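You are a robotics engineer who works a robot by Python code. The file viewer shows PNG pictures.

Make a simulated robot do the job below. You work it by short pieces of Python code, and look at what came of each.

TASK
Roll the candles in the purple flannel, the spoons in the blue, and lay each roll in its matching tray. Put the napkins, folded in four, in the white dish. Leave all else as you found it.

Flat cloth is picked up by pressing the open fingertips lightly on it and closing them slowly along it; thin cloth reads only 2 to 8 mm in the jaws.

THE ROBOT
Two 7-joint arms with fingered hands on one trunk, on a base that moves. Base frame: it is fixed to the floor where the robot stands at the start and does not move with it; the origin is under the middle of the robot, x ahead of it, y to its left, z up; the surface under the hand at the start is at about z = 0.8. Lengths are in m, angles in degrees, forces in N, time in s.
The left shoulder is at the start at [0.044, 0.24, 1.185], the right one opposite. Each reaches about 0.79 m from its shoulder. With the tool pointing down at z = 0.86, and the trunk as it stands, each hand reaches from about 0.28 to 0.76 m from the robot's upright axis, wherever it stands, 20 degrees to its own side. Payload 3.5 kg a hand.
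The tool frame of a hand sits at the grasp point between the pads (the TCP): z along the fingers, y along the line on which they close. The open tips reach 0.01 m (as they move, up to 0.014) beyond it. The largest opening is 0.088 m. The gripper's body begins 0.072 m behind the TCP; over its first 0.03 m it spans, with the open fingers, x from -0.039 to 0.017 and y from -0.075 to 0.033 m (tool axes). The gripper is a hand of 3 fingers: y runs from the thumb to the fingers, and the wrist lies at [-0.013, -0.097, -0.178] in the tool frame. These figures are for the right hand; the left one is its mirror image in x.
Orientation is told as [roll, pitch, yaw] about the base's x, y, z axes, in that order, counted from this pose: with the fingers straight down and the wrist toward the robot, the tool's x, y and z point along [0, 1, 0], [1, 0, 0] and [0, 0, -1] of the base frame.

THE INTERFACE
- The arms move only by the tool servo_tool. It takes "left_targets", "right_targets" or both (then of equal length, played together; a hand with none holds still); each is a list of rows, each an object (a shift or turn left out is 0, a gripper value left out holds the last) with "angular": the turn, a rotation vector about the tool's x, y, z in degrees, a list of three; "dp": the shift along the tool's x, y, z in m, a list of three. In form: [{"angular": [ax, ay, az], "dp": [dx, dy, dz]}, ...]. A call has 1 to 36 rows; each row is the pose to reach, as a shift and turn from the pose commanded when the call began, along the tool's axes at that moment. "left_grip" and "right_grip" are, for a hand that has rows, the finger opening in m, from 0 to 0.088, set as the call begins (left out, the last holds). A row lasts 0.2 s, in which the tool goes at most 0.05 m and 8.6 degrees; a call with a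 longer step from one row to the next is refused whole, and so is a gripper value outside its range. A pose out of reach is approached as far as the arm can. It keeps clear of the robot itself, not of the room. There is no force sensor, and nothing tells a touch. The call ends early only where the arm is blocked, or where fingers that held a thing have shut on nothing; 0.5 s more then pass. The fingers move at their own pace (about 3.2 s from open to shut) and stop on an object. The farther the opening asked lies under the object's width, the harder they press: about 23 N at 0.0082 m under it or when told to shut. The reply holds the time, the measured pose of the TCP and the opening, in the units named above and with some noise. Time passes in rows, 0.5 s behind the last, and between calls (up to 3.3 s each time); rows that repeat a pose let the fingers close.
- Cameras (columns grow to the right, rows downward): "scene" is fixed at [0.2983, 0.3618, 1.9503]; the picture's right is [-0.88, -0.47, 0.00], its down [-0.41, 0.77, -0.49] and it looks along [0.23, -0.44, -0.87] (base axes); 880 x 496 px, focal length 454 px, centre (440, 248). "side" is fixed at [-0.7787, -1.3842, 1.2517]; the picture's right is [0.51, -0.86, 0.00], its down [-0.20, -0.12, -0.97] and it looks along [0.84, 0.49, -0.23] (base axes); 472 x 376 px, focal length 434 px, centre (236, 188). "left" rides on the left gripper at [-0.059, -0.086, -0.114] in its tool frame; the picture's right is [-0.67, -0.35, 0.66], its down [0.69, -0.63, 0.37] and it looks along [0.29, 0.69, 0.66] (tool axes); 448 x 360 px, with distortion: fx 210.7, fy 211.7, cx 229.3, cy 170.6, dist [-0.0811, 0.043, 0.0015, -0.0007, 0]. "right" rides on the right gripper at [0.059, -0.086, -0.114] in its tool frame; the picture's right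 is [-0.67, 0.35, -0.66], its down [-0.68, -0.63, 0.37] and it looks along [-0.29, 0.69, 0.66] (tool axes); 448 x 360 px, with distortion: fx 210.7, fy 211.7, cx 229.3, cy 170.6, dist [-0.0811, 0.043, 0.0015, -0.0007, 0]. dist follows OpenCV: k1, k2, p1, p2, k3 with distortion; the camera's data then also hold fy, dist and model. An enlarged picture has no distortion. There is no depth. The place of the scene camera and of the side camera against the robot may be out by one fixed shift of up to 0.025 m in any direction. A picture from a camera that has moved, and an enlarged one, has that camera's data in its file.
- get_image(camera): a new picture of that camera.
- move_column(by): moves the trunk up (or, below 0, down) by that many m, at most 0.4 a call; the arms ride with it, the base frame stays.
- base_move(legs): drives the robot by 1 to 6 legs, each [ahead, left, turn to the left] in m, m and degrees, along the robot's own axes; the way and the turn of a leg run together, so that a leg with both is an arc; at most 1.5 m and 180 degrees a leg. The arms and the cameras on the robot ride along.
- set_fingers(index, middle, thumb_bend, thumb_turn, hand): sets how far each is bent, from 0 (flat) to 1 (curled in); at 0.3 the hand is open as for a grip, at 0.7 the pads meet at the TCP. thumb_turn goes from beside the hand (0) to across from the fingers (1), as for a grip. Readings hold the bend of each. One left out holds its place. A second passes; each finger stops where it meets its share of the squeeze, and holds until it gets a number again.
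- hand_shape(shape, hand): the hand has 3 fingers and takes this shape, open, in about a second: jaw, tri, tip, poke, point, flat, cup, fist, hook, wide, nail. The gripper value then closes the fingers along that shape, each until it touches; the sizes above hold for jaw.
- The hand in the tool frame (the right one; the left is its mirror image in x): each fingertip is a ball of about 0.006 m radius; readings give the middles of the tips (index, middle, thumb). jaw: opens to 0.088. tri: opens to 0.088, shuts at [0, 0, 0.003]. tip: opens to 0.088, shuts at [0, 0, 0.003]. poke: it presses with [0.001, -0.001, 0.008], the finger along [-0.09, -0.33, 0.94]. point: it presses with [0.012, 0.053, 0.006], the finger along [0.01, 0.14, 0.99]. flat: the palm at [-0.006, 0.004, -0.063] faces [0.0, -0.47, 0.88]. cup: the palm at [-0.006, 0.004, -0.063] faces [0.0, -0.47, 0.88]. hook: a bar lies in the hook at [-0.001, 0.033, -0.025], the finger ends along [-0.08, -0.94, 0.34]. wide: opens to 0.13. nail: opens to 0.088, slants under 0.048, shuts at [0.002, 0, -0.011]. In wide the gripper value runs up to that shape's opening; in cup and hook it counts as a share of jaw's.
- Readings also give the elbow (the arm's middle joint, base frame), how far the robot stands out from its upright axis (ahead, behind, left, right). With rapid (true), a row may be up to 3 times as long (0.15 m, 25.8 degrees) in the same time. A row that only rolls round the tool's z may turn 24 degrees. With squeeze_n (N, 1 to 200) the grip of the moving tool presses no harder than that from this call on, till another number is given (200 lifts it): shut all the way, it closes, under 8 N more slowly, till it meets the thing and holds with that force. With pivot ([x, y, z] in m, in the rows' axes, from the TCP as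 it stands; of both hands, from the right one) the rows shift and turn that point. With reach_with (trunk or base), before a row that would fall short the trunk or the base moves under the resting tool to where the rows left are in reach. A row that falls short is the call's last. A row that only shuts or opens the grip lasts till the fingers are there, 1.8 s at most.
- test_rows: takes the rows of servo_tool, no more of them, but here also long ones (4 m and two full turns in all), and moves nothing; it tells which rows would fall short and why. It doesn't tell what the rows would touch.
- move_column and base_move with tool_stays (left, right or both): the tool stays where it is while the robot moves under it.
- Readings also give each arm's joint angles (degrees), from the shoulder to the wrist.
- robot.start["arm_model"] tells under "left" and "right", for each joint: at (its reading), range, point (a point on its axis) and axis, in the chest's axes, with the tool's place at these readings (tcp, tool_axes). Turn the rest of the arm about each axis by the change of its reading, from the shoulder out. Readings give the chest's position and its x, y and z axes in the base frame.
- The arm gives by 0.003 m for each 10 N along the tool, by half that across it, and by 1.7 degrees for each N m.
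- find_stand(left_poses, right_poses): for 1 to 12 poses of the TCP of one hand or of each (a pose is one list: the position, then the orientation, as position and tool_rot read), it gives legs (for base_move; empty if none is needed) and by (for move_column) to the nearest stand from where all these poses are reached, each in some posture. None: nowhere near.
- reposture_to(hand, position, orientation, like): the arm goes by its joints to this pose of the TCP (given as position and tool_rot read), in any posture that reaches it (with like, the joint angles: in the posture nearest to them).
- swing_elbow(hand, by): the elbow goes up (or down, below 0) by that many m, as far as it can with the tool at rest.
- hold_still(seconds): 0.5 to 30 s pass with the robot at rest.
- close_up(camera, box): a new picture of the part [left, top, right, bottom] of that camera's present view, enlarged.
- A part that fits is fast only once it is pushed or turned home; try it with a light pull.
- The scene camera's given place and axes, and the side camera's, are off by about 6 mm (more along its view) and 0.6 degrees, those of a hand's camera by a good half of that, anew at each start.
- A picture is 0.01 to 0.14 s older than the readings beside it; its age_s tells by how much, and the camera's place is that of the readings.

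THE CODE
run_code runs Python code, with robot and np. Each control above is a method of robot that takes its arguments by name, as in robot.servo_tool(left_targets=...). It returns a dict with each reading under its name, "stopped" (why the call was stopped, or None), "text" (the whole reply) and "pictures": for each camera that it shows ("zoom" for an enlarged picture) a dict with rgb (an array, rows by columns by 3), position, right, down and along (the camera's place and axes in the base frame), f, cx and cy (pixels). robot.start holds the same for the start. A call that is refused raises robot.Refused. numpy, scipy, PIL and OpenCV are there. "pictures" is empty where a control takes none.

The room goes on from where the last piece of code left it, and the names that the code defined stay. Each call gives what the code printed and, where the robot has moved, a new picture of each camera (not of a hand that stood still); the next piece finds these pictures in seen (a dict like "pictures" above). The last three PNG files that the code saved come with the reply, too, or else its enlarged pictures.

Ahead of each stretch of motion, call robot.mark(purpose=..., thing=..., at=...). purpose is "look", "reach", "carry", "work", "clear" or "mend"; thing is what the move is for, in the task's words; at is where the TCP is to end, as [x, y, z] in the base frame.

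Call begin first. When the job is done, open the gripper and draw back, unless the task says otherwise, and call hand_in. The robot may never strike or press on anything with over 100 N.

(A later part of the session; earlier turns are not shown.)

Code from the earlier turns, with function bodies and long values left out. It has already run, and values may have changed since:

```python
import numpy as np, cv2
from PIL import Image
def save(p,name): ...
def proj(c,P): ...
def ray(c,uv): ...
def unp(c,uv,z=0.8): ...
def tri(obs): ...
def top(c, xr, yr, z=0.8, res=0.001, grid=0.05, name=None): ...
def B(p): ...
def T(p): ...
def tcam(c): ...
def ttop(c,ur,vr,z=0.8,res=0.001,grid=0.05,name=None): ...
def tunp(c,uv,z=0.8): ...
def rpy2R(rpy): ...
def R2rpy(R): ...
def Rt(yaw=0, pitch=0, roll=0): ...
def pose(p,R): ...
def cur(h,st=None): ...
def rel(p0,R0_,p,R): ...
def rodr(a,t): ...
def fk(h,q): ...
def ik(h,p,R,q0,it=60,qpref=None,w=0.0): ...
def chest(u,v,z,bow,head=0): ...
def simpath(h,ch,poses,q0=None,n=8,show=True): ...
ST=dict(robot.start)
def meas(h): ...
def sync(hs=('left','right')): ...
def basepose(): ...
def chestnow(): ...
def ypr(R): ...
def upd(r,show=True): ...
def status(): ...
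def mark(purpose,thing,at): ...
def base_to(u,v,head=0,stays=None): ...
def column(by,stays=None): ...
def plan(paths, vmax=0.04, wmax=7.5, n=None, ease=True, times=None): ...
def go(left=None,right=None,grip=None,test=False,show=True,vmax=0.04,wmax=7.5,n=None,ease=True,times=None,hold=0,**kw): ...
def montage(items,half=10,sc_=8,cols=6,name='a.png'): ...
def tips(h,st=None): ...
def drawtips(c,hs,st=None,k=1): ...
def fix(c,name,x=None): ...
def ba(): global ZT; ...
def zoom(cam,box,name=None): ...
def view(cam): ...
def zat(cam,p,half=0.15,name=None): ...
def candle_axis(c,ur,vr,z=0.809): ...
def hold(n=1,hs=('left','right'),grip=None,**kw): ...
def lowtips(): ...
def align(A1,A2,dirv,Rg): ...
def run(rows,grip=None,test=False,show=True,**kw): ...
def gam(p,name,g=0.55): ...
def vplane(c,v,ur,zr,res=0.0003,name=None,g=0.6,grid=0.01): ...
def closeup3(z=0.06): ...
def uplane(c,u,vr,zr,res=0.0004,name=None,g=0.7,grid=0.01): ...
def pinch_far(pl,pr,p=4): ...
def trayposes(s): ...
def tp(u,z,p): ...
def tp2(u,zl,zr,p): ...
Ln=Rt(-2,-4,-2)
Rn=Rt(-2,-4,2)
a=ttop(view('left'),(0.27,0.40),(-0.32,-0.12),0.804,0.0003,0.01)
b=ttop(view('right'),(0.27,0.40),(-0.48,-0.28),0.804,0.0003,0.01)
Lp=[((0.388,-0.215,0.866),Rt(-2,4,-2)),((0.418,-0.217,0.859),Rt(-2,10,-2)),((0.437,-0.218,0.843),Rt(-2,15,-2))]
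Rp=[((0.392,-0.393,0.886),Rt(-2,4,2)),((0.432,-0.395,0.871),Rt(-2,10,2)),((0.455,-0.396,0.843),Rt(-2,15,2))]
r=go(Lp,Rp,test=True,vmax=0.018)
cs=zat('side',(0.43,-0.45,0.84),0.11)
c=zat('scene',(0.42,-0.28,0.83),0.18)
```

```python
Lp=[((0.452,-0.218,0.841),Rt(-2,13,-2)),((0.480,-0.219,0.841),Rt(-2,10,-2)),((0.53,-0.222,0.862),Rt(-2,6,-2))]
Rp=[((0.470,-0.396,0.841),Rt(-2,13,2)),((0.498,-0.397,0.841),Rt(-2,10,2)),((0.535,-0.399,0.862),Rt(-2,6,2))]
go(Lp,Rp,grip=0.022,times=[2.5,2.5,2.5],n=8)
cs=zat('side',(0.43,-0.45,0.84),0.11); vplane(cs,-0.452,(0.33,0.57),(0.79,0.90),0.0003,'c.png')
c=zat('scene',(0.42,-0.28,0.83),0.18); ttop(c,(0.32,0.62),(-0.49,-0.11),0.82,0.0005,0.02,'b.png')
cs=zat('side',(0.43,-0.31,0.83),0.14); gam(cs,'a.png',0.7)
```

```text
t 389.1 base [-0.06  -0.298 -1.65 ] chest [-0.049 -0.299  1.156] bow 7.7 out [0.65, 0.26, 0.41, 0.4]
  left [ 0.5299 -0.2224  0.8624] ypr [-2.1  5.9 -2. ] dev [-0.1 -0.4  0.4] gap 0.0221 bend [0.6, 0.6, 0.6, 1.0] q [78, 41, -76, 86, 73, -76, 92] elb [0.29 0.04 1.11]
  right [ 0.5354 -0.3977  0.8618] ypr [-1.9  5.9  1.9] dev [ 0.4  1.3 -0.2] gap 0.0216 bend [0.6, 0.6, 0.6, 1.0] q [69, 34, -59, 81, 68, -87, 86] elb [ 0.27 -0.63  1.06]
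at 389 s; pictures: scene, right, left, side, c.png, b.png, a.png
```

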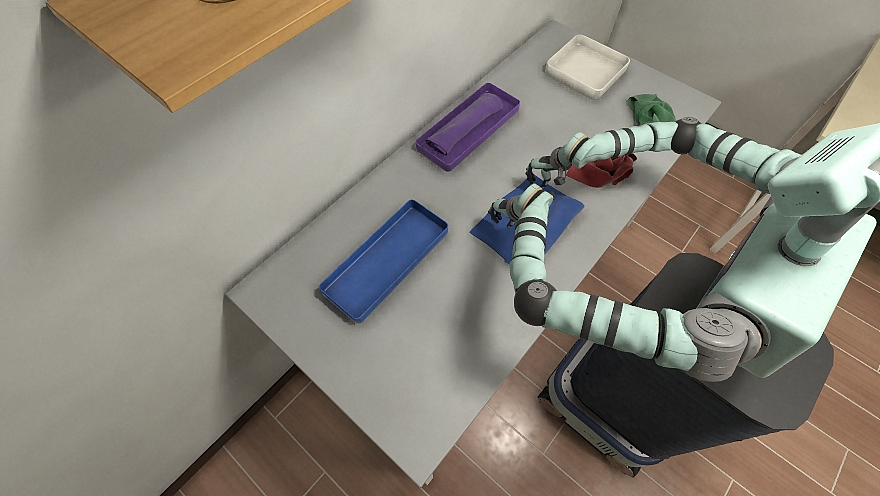

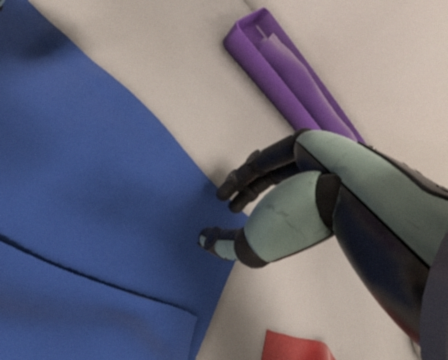

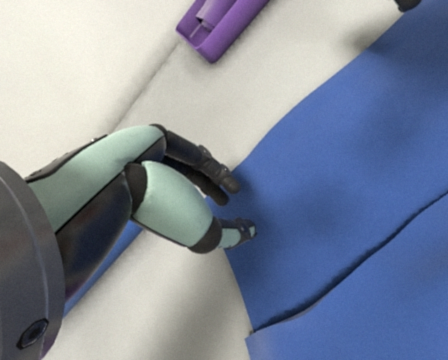

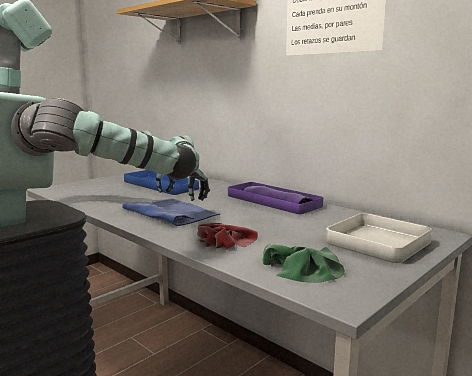

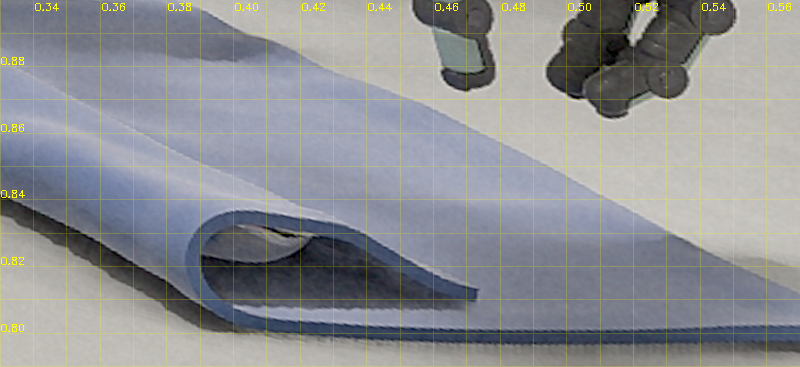

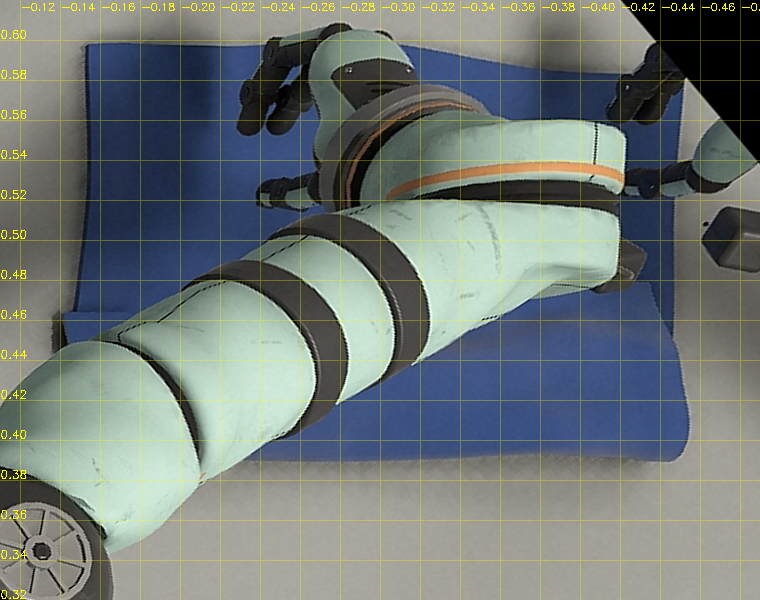

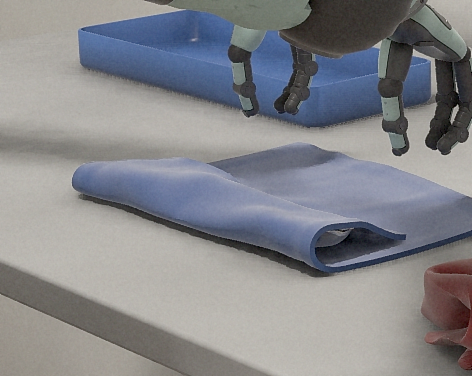

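```python
mark('reach','blue flannel',(0.59,-0.31,0.81))
go([((0.575,-0.222,0.852),Rt(0,4,-2)),((0.597,-0.222,0.83),Rt(0,4,-2))],[((0.566,-0.40,0.852),Rt(0,4,2)),((0.583,-0.40,0.83),Rt(0,4,2))],grip=0.034,vmax=0.025); lowtips()
a=ttop(view('left'),(0.54,0.65),(-0.33,-0.13),0.804,0.0003,0.01); b=ttop(view('right'),(0.54,0.65),(-0.49,-0.29),0.804,0.0003,0.01)
Image.fromarray(np.hstack([a,b])).save('a.png')
```

```text
t 390.5 base [-0.06  -0.298 -1.65 ] chest [-0.049 -0.299  1.156] bow 7.8 out [0.71, 0.26, 0.36, 0.36]
  left [ 0.5974 -0.2221  0.8305] ypr [-0.2  4.2 -2. ] dev [ 0.4 -0.1  0.5] gap 0.0336 bend [0.55, 0.55, 0.55, 1.0] q [78, 31, -74, 61, 70, -66, 78] elb [ 0.3  -0.02  1.08]
  right [ 0.5837 -0.3988  0.8299] ypr [0.2 4.1 2. ] dev [ 0.7  1.2 -0.1] gap 0.033 bend [0.55, 0.55, 0.55, 1.0] q [70, 27, -59, 63, 62, -73, 72] elb [ 0.27 -0.6   1.05]
left [[0.62, -0.227, 0.8264], [0.6195, -0.2132, 0.8258], [0.5734, -0.2215, 0.8302]]
right [[0.6069, -0.3934, 0.8254], [0.606, -0.4072, 0.8249], [0.5593, -0.3994, 0.8287]]
at 390 s; pictures: scene, right, left, side, a.png
```

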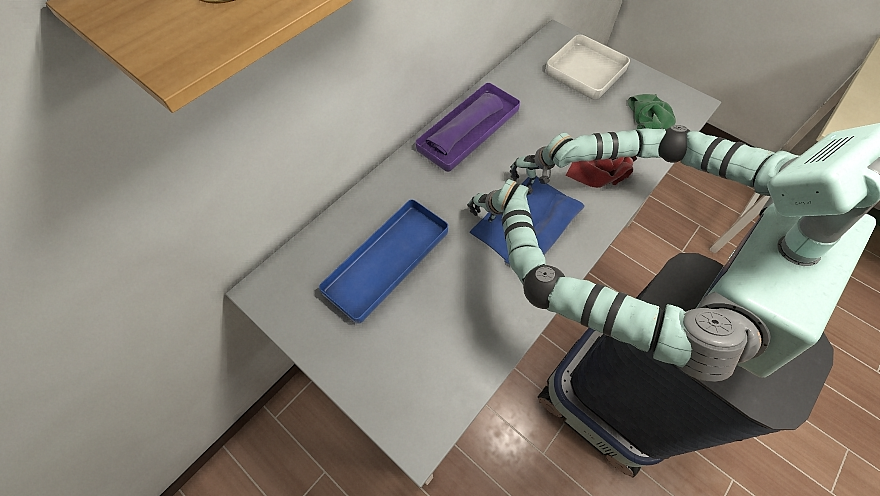

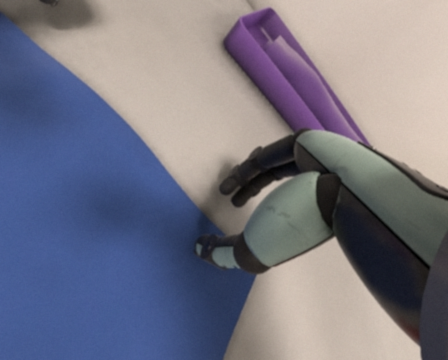

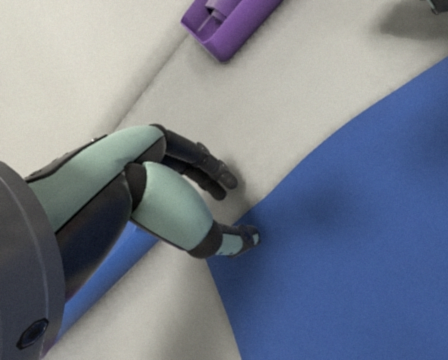

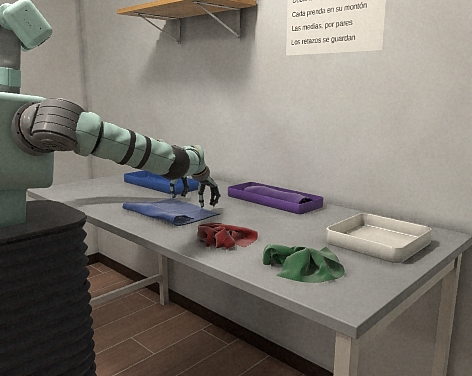

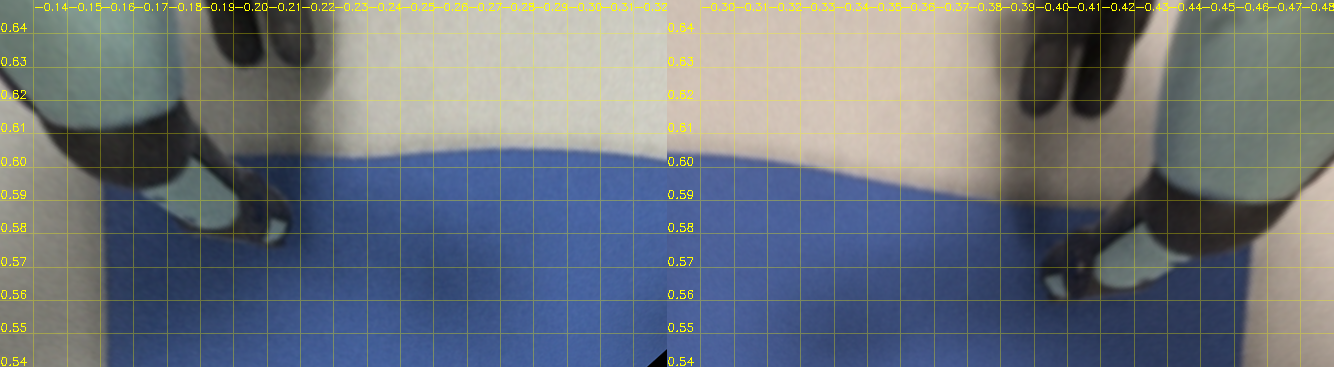

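```python
pinch_far((0.595,-0.222),(0.580,-0.40))
mark('work','blue flannel',(0.35,-0.3,0.82))
Lp=[((0.575,-0.222,0.848),Rt(0,3,-2)),((0.532,-0.219,0.902),Rt(0,2,-2)),((0.478,-0.215,0.926),Rt(0,0,-2))]
Rp=[((0.561,-0.40,0.846),Rt(0,3,2)),((0.522,-0.397,0.894),Rt(0,2,2)),((0.472,-0.393,0.914),Rt(0,0,2))]
go(Lp,Rp,vmax=0.02)
cs=zat('side',(0.43,-0.45,0.85),0.12); vplane(cs,-0.455,(0.33,0.57),(0.79,0.93),0.0003,'c.png')
c=zat('scene',(0.43,-0.17,0.83),0.1); gam(c,'b.png',0.6)
```

```text
left [[0.6185, -0.2268, 0.8073], [0.618, -0.213, 0.8067], [0.5719, -0.2213, 0.8109]]
right [[0.6036, -0.3932, 0.8064], [0.6027, -0.407, 0.8059], [0.5559, -0.3992, 0.8095]]
t 393.4 base [-0.06  -0.298 -1.65 ] chest [-0.051 -0.299  1.156] bow 7.7 out [0.69, 0.26, 0.36, 0.37]
  left [ 0.586  -0.222   0.8111] ypr [-0.2  4.2 -2.1] dev [ 1.  -0.   3.1] gap 0.0 bend [0.69, 0.71, 0.69, 1.0] q [75, 30, -75, 63, 67, -65, 80] elb [ 0.3  -0.01  1.07]
  right [ 0.571  -0.3987  0.8107] ypr [0.2 4.1 2.1] dev [1.  1.3 2.4] gap 0.0 bend [0.7, 0.71, 0.68, 1.0] q [68, 27, -60, 65, 60, -72, 74] elb [ 0.27 -0.6   1.04]
left [[0.589, -0.2276, 0.8071], [0.5885, -0.2142, 0.8061], [0.5732, -0.2224, 0.8092]]
right [[0.5725, -0.3926, 0.8073], [0.5737, -0.4081, 0.8058], [0.5592, -0.3983, 0.8091]]
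t 395.9 base [-0.06  -0.298 -1.65 ] chest [-0.05  -0.299  1.156] bow 7.7 out [0.58, 0.26, 0.44, 0.43]
  left [ 0.4781 -0.2145  0.9264] ypr [ 0.  -0.1 -1.9] dev [0.1 0.5 0.4] gap 0.0 bend [0.7, 0.72, 0.68, 1.0] q [82, 51, -75, 108, 73, -89, 110] elb [0.28 0.07 1.14]
  right [ 0.472  -0.3917  0.9139] ypr [-0.1  0.2  2.1] dev [ 0.   1.3 -0.1] gap 0.0 bend [0.7, 0.72, 0.68, 1.0] q [67, 41, -58, 106, 69, -100, 102] elb [ 0.25 -0.67  1.06]
at 396 s; pictures: scene, right, left, side, c.png, b.png
```

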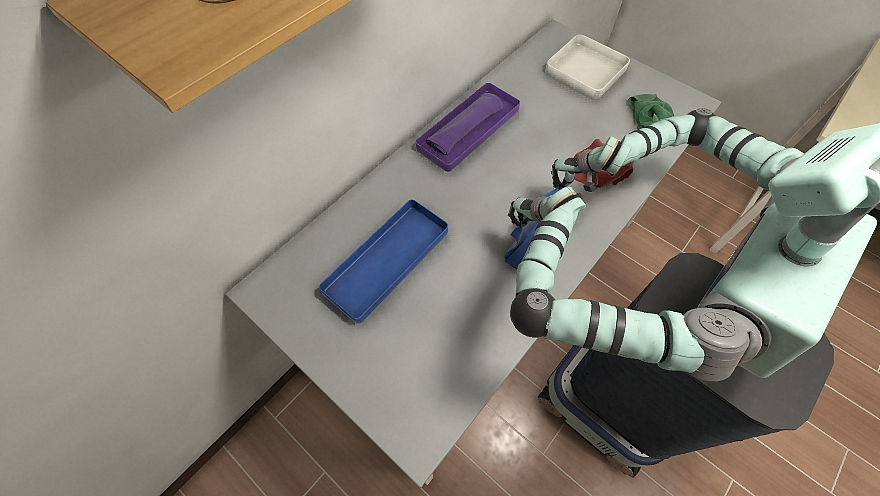

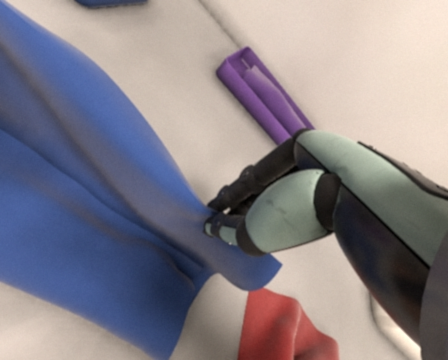

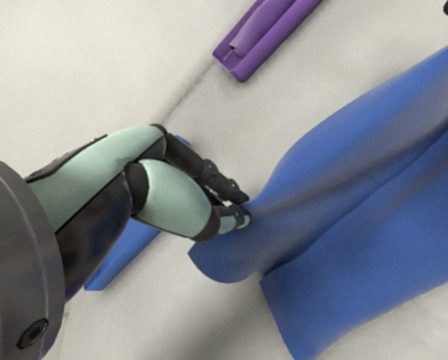

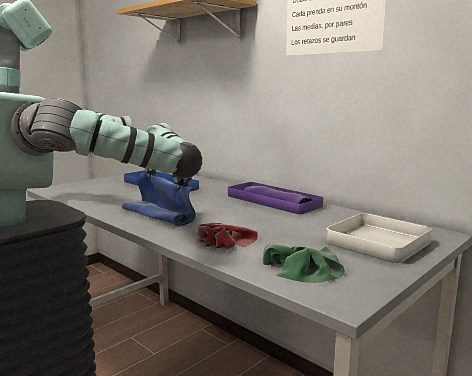

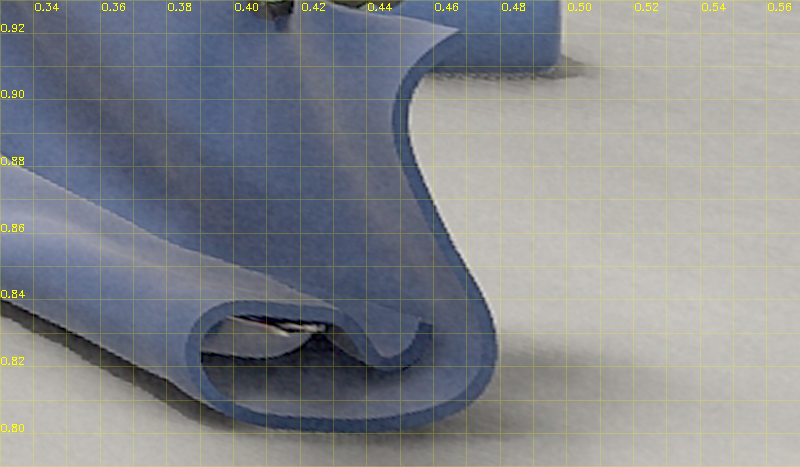

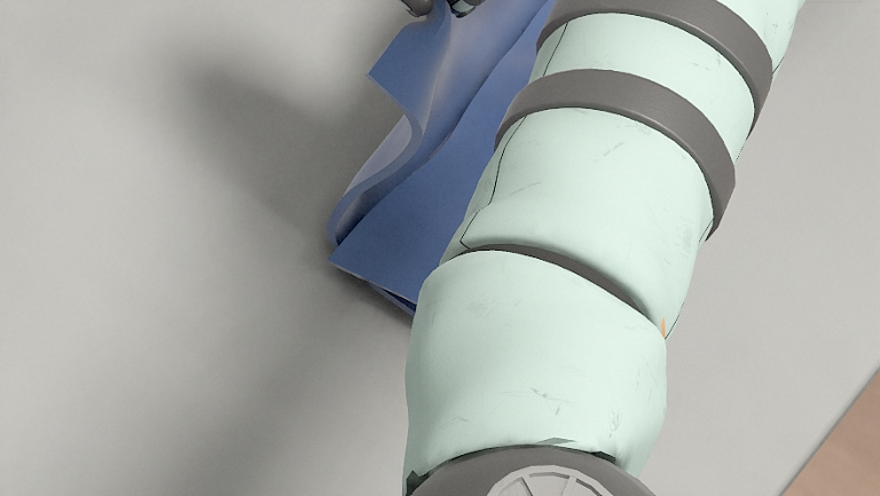

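```python
wp=[(0.445,0.924,-1),(0.410,0.911,-3),(0.383,0.890,-6),(0.364,0.857,-9)]
Lp=[((u,-0.212,z),Rt(0,p,-2)) for u,z,p in wp]; Rp=[((u,-0.390,z-0.004),Rt(0,p,2)) for u,z,p in wp]
go(Lp,Rp,vmax=0.018)
cs=zat('side',(0.41,-0.45,0.85),0.12); vplane(cs,-0.455,(0.30,0.54),(0.79,0.93),0.0003,'c.png')
c=zat('scene',(0.42,-0.28,0.83),0.18); ttop(c,(0.30,0.52),(-0.49,-0.11),0.825,0.0005,0.02,'b.png')
c=zat('scene',(0.42,-0.16,0.83),0.07); gam(c,'a.png',0.6)
```

```text
t 398.5 base [-0.06  -0.298 -1.65 ] chest [-0.051 -0.299  1.158] bow 7.6 out [0.46, 0.26, 0.46, 0.45]
  left [ 0.364  -0.2123  0.8564] ypr [-0.  -8.9 -2. ] dev [ 0.  -0.3 -0.6] gap 0.0 bend [0.7, 0.72, 0.68, 1.0] q [69, 49, -86, 131, 51, -107, 139] elb [0.26 0.09 1.08]
  right [ 0.3642 -0.389   0.8522] ypr [-0.2 -8.7  1.9] dev [ 0.2  1.  -0.8] gap 0.0 bend [0.69, 0.72, 0.68, 1.0] q [54, 43, -69, 127, 47, -110, 123] elb [ 0.21 -0.69  1.01]
at 398 s; pictures: scene, right, left, side, c.png, b.png, a.png
```

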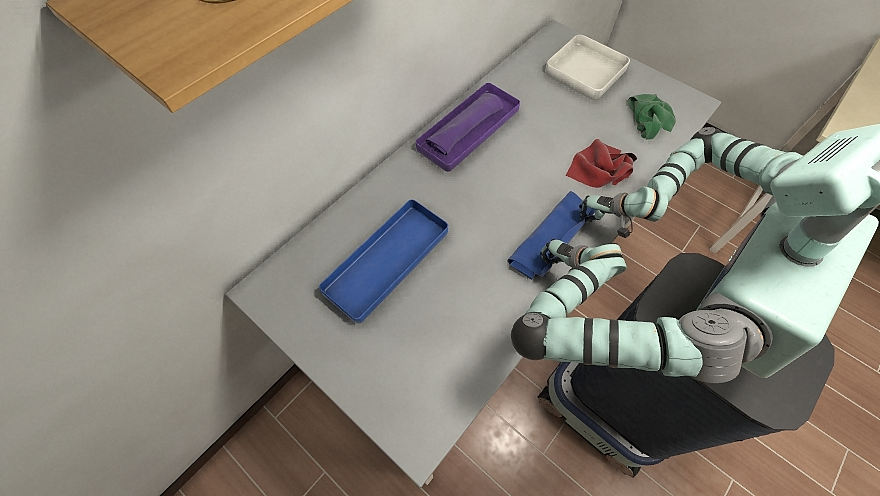

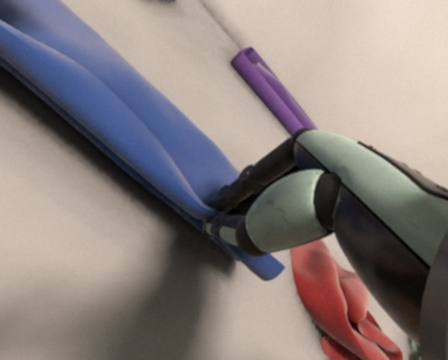

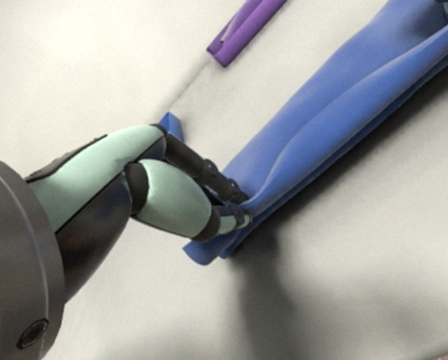

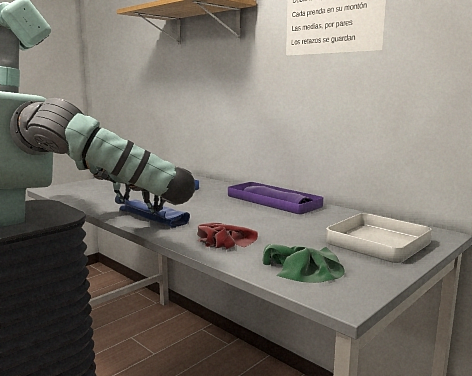

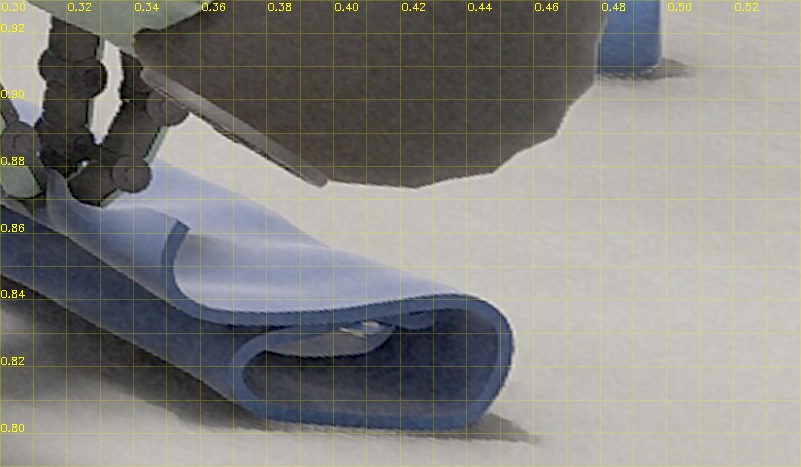

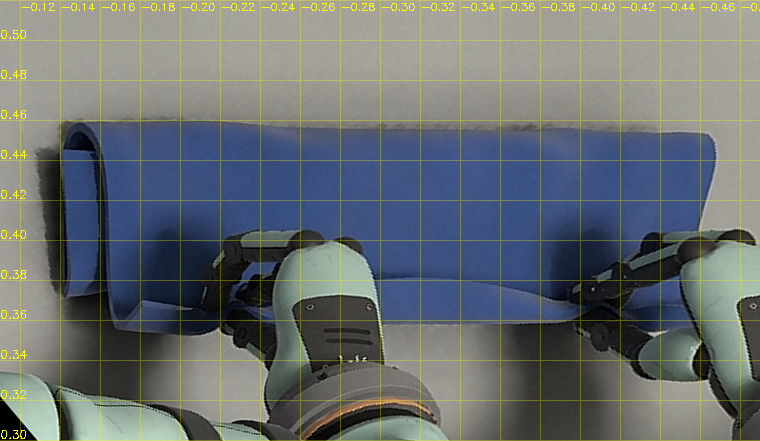

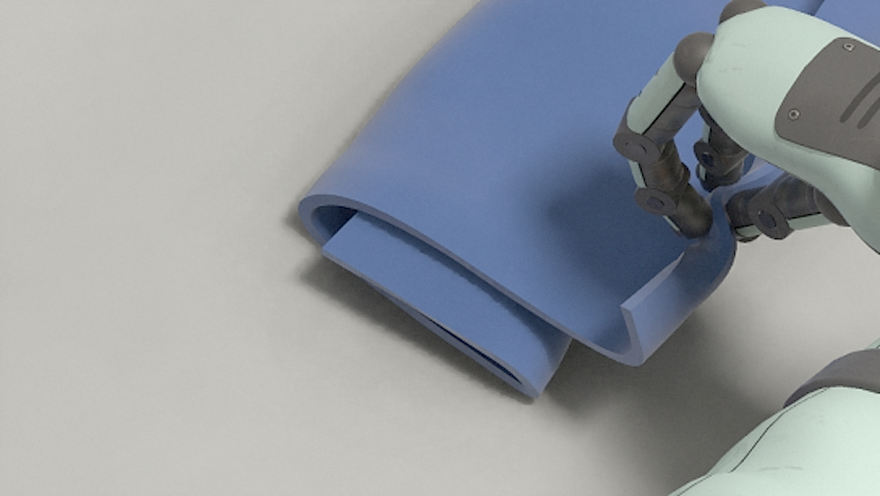

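```python
Lp=[((0.351,-0.212,0.842),Rt(0,-10,-2)),((0.346,-0.212,0.818),Rt(0,-10,-2))]
Rp=[((0.349,-0.390,0.840),Rt(0,-10,2)),((0.343,-0.390,0.818),Rt(0,-10,2))]
go(Lp,Rp,vmax=0.014,show=False)
mark('clear','blue flannel',(0.34,-0.3,0.87))
Lp=[((0.338,-0.212,0.820),Rt(0,-9,-2)),((0.330,-0.212,0.832),Rt(0,-6,-2)),((0.345,-0.213,0.872),Rt(0,0,-2))]
Rp=[((0.335,-0.390,0.820),Rt(0,-9,2)),((0.327,-0.390,0.832),Rt(0,-6,2)),((0.342,-0.392,0.872),Rt(0,0,2))]
go(Lp,Rp,grip=0.022,times=[2,2,3],n=7)
cs=zat('side',(0.41,-0.45,0.85),0.12); vplane(cs,-0.455,(0.28,0.52),(0.79,0.93),0.0003,'c.png')
c=zat('scene',(0.40,-0.28,0.83),0.18); ttop(c,(0.28,0.50),(-0.49,-0.11),0.82,0.0005,0.02,'b.png')
c=zat('scene',(0.40,-0.16,0.83),0.07); gam(c,'a.png',0.6)
```

```text
t 401.8 base [-0.06  -0.298 -1.65 ] chest [-0.051 -0.299  1.157] bow 7.6 out [0.46, 0.26, 0.46, 0.45]
  left [ 0.3448 -0.2136  0.8725] ypr [-0.2 -0.1 -2.2] dev [-0.2 -0.6  0.5] gap 0.0241 bend [0.6, 0.6, 0.59, 1.0] q [72, 51, -81, 133, 65, -107, 137] elb [0.26 0.09 1.1 ]
  right [ 0.3419 -0.3913  0.8724] ypr [-0.   0.1  2.2] dev [-0.1  0.7  0.4] gap 0.0231 bend [0.6, 0.6, 0.59, 1.0] q [56, 44, -64, 131, 65, -117, 125] elb [ 0.21 -0.69  1.02]
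at 402 s; pictures: scene, right, left, side, c.png, b.png, a.png
```

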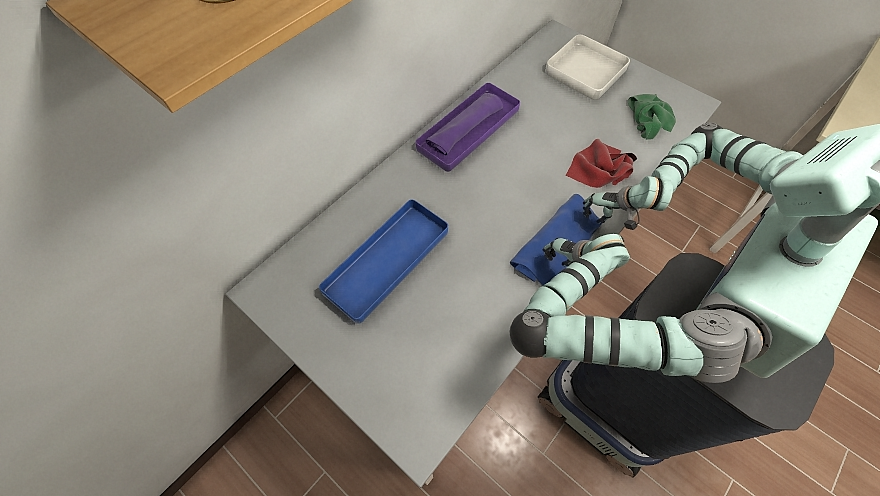

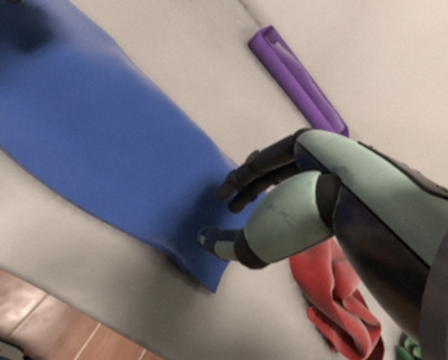

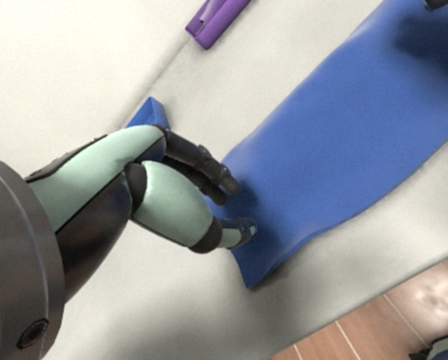

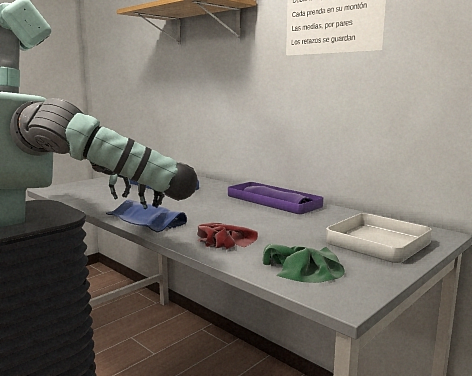

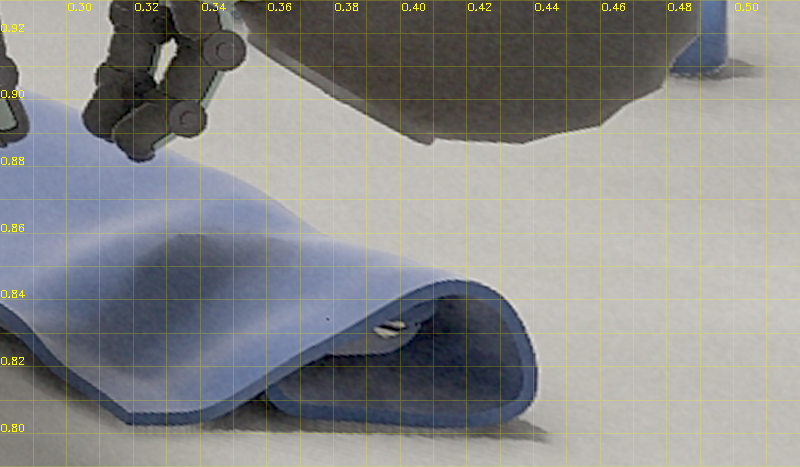

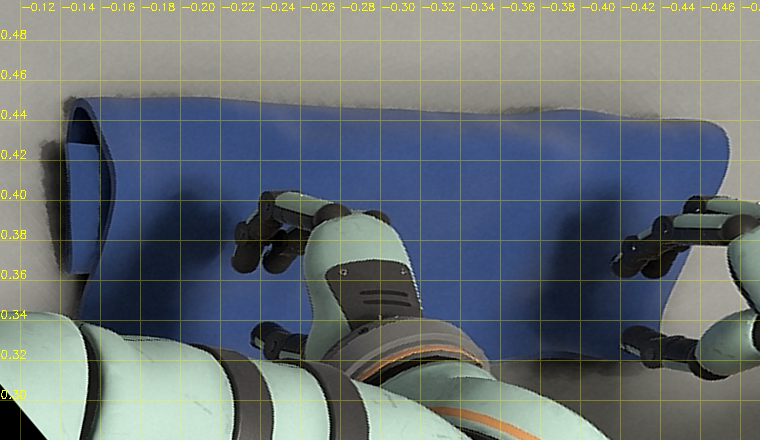

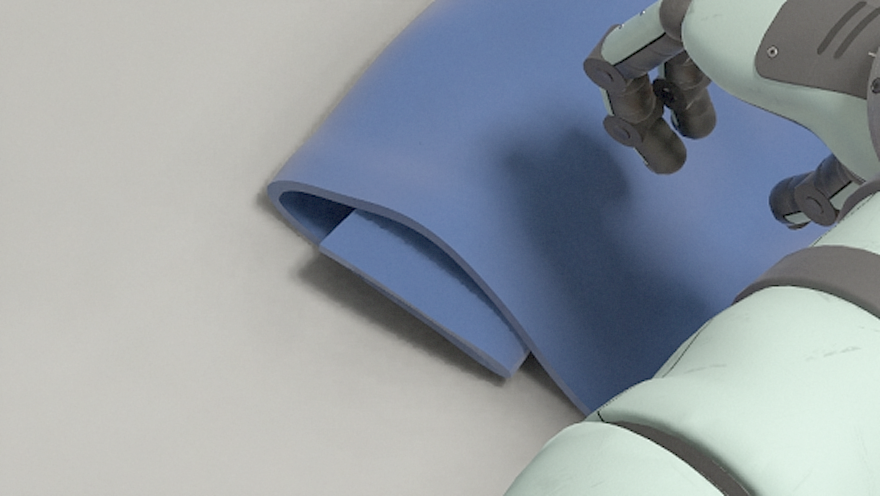

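```python
mark('reach','spoon roll',(0.40,-0.305,0.813))
try:
    r=robot.hand_shape(shape='wide',hand='both')
except Exception as e:
    print(e); robot.hand_shape(shape='wide',hand='left'); r=robot.hand_shape(shape='wide',hand='right')
upd(r,False); status(); lowtips()
L=Rt(-2,3,-2); R_=Rt(-2,3,2)
go([((0.398,-0.215,0.865),L),((0.403,-0.215,0.835),L),((0.403,-0.215,0.8125),L)],[((0.392,-0.393,0.865),R_),((0.397,-0.393,0.835),R_),((0.397,-0.393,0.8128),R_)],grip=0.104,vmax=0.02)
lowtips()
cs=zat('side',(0.41,-0.45,0.85),0.12); vplane(cs,-0.455,(0.28,0.52),(0.79,0.93),0.0003,'c.png')
c=zat('scene',(0.40,-0.28,0.83),0.18); ttop(c,(0.28,0.50),(-0.49,-0.11),0.82,0.0005,0.02,'b.png')
```

```text
no such shape or hand
t 403.6 base [-0.06  -0.298 -1.65 ] chest [-0.051 -0.299  1.157] bow 7.6 out [0.49, 0.26, 0.46, 0.45]
  left [ 0.3448 -0.2135  0.8723] ypr [-0.2 -0.2 -2.2] dev [-0.2 -0.5  0.3] gap 0.1294 bend [0.13, 0.16, 0.0, 1.0] q [72, 51, -81, 133, 65, -107, 137] elb [0.26 0.09 1.1 ]
  right [ 0.342  -0.3911  0.8721] ypr [-0.   0.1  2.2] dev [-0.   0.9  0.1] gap 0.1266 bend [0.15, 0.19, 0.0, 1.0] q [56, 44, -64, 131, 65, -117, 125] elb [ 0.21 -0.69  1.02]
left [[0.4154, -0.2187, 0.8842], [0.4149, -0.2045, 0.8829], [0.2743, -0.2124, 0.8845]]
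right [[0.4108, -0.386, 0.8832], [0.4093, -0.4019, 0.8793], [0.2742, -0.3927, 0.8827]]
t 405.4 base [-0.06  -0.298 -1.65 ] chest [-0.051 -0.299  1.157] bow 7.6 out [0.53, 0.26, 0.45, 0.44]
  left [ 0.4031 -0.2146  0.8118] ypr [-1.9  2.8 -1.8] dev [ 0.1  0.4 -0.7] gap 0.1046 bend [0.25, 0.25, 0.0, 1.0] q [68, 47, -82, 114, 56, -88, 119] elb [0.26 0.08 1.07]
  right [ 0.3973 -0.392   0.8118] ypr [-1.9  2.9  1.9] dev [ 0.3  1.  -1. ] gap 0.104 bend [0.26, 0.25, 0.03, 1.0] q [54, 40, -64, 112, 56, -100, 111] elb [ 0.21 -0.68  1.  ]
left [[0.4594, -0.2215, 0.8104], [0.4609, -0.2074, 0.8104], [0.3459, -0.213, 0.817]]
right [[0.455, -0.389, 0.8107], [0.4555, -0.4033, 0.8091], [0.3399, -0.391, 0.8179]]
at 405 s; pictures: scene, right, left, side, c.png, b.png
```

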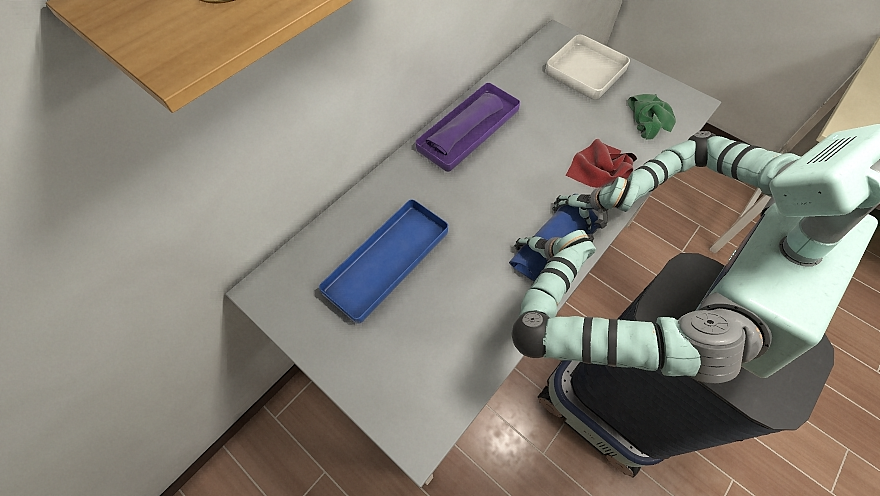

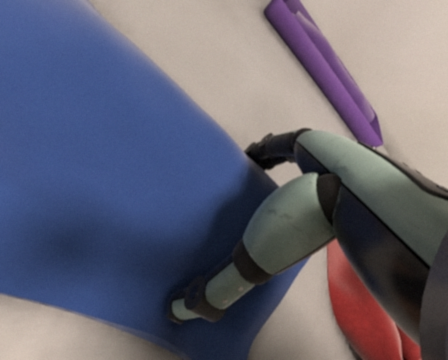

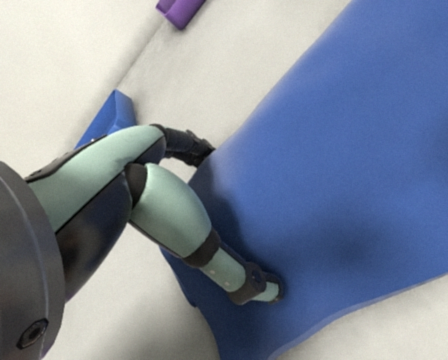

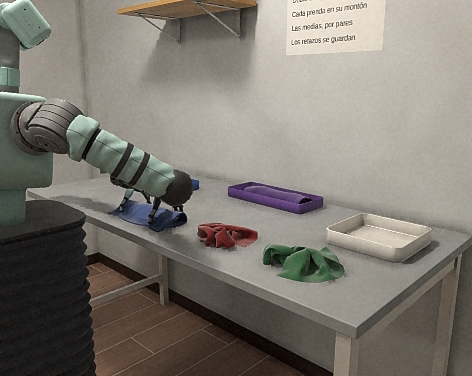

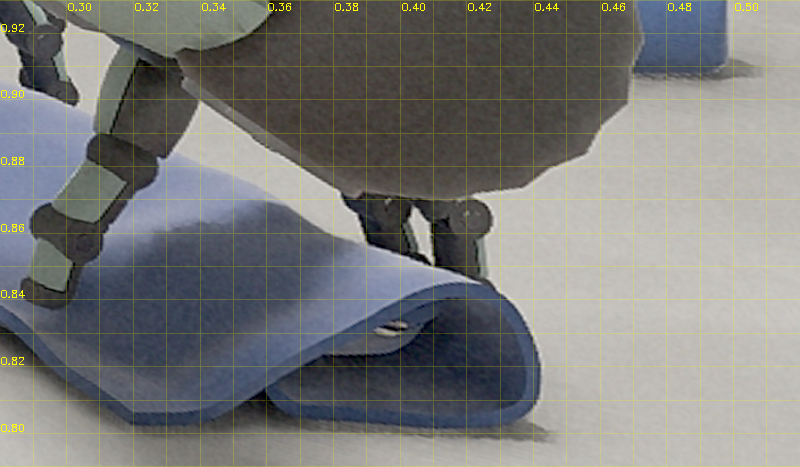

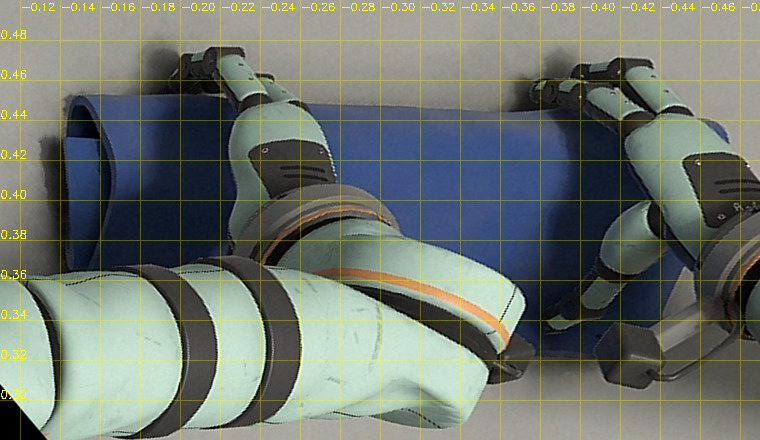

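```python
go([((0.403,-0.215,0.8132),Rt(-2,1.5,-2))],[((0.397,-0.393,0.8135),Rt(-2,1.5,2))],grip=0.0,squeeze_n=13,n=12,ease=False)
lowtips()
cs=zat('side',(0.41,-0.45,0.85),0.12); vplane(cs,-0.455,(0.28,0.52),(0.79,0.93),0.0003,'c.png')
c=zat('scene',(0.40,-0.28,0.83),0.18); ttop(c,(0.28,0.50),(-0.49,-0.11),0.82,0.0005,0.02,'b.png')
c=zat('scene',(0.40,-0.16,0.83),0.07); gam(c,'a.png',0.6)
```

```text
t 408.3 base [-0.06  -0.298 -1.65 ] chest [-0.051 -0.299  1.157] bow 7.6 out [0.52, 0.26, 0.45, 0.44]
  left [ 0.4034 -0.2153  0.813 ] ypr [-1.8  1.6 -1.8] dev [ 0.4 -0.3 -0.2] gap 0.0517 bend [0.48, 0.53, 0.42, 0.98] q [67, 47, -82, 115, 55, -89, 120] elb [0.26 0.08 1.07]
  right [ 0.3977 -0.3918  0.8128] ypr [-1.9  1.6  1.8] dev [ 0.7  1.2 -0.7] gap 0.0634 bend [0.32, 0.5, 0.41, 0.98] q [53, 40, -64, 113, 54, -100, 111] elb [ 0.21 -0.68  1.  ]
left [[0.4337, -0.2209, 0.8098], [0.4285, -0.2077, 0.8075], [0.3642, -0.2148, 0.812]]
right [[0.4438, -0.3884, 0.8089], [0.4243, -0.4013, 0.8083], [0.3574, -0.3892, 0.8122]]
at 409 s; pictures: scene, right, left, side, c.png, b.png, a.png
```

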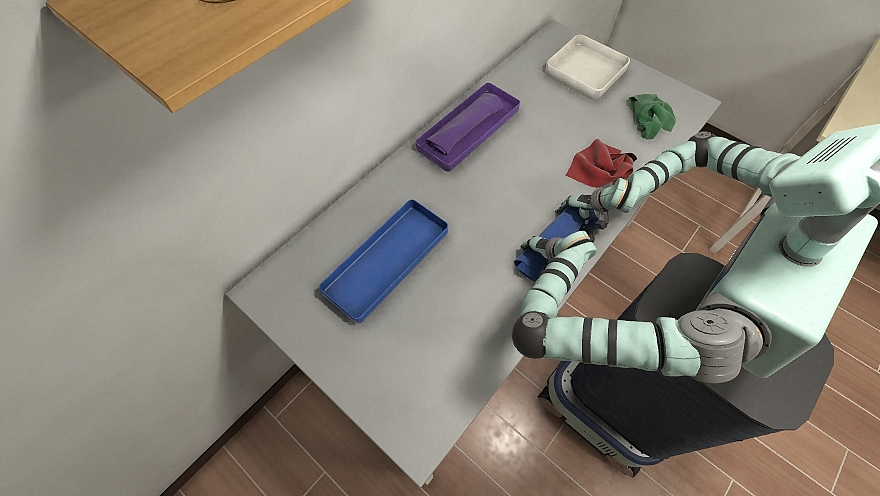

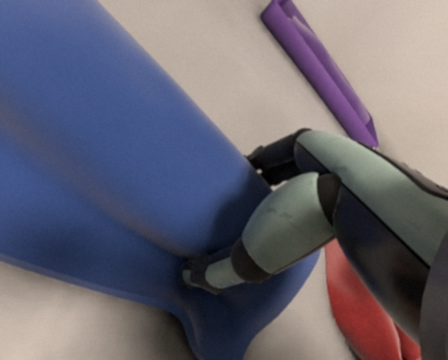

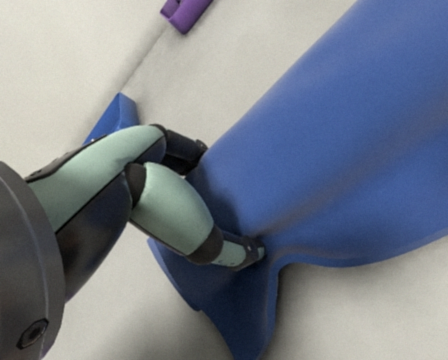

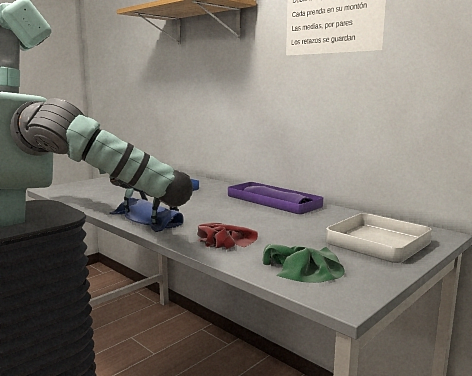

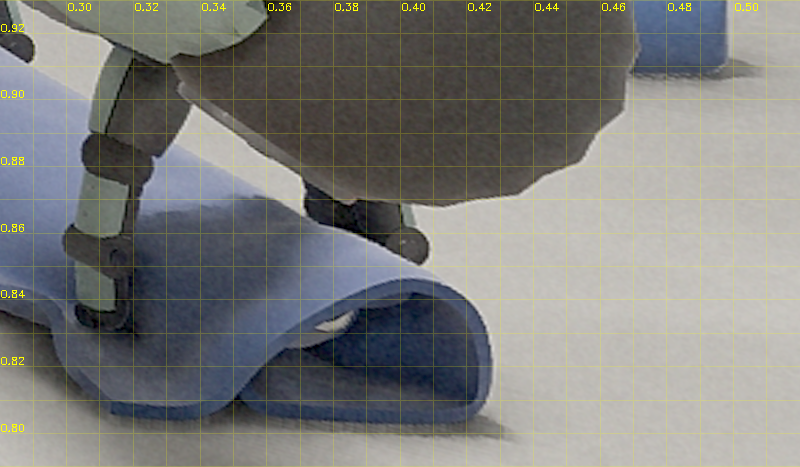

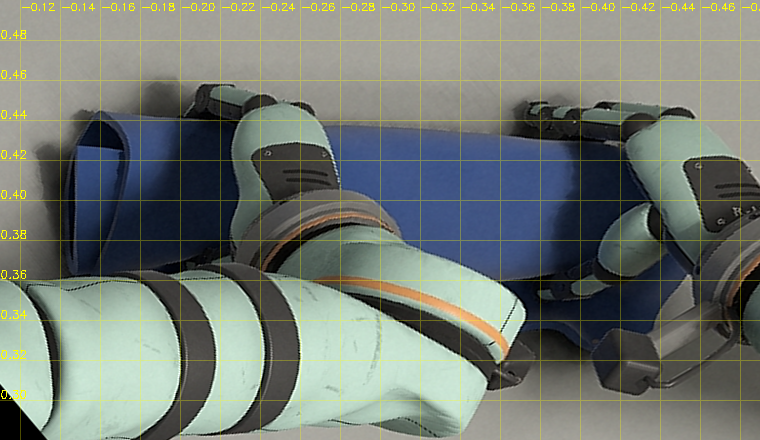

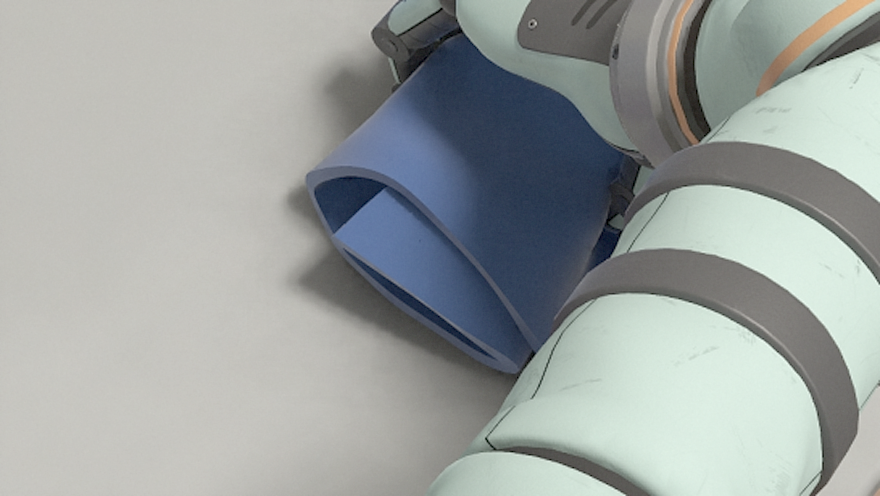

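```python
mark('carry','spoon roll',(0.724,0.058,0.83))
go([((0.403,-0.215,0.852),Rt(-2,-2,-2))],[((0.397,-0.393,0.852),Rt(-2,-2,2))],n=7)
lowtips()
cs=zat('side',(0.41,-0.45,0.85),0.12); vplane(cs,-0.455,(0.28,0.52),(0.79,0.93),0.0003,'c.png')
gam(view('left'),'a.png',0.7); gam(view('right'),'b.png',0.7)
```

```text
t 411.2 base [-0.06  -0.298 -1.65 ] chest [-0.05  -0.299  1.157] bow 7.7 out [0.52, 0.26, 0.46, 0.44]
  left [ 0.4037 -0.2145  0.852 ] ypr [-2.  -1.9 -2. ] dev [0.7 0.5 0. ] gap 0.0428 bend [0.54, 0.58, 0.48, 1.0] q [70, 50, -79, 121, 57, -94, 123] elb [0.26 0.09 1.09]
  right [ 0.3971 -0.3921  0.8515] ypr [-2.  -1.8  2. ] dev [ 0.1  0.9 -0.5] gap 0.0162 bend [0.62, 0.64, 0.59, 1.0] q [56, 41, -63, 119, 57, -106, 115] elb [ 0.22 -0.68  1.01]
left [[0.4275, -0.2213, 0.8503], [0.424, -0.2061, 0.8495], [0.3706, -0.2132, 0.8498]]
right [[0.4131, -0.3873, 0.8498], [0.4055, -0.3968, 0.8444], [0.382, -0.3897, 0.85]]
at 412 s; pictures: scene, right, left, side, c.png, a.png, b.png
```

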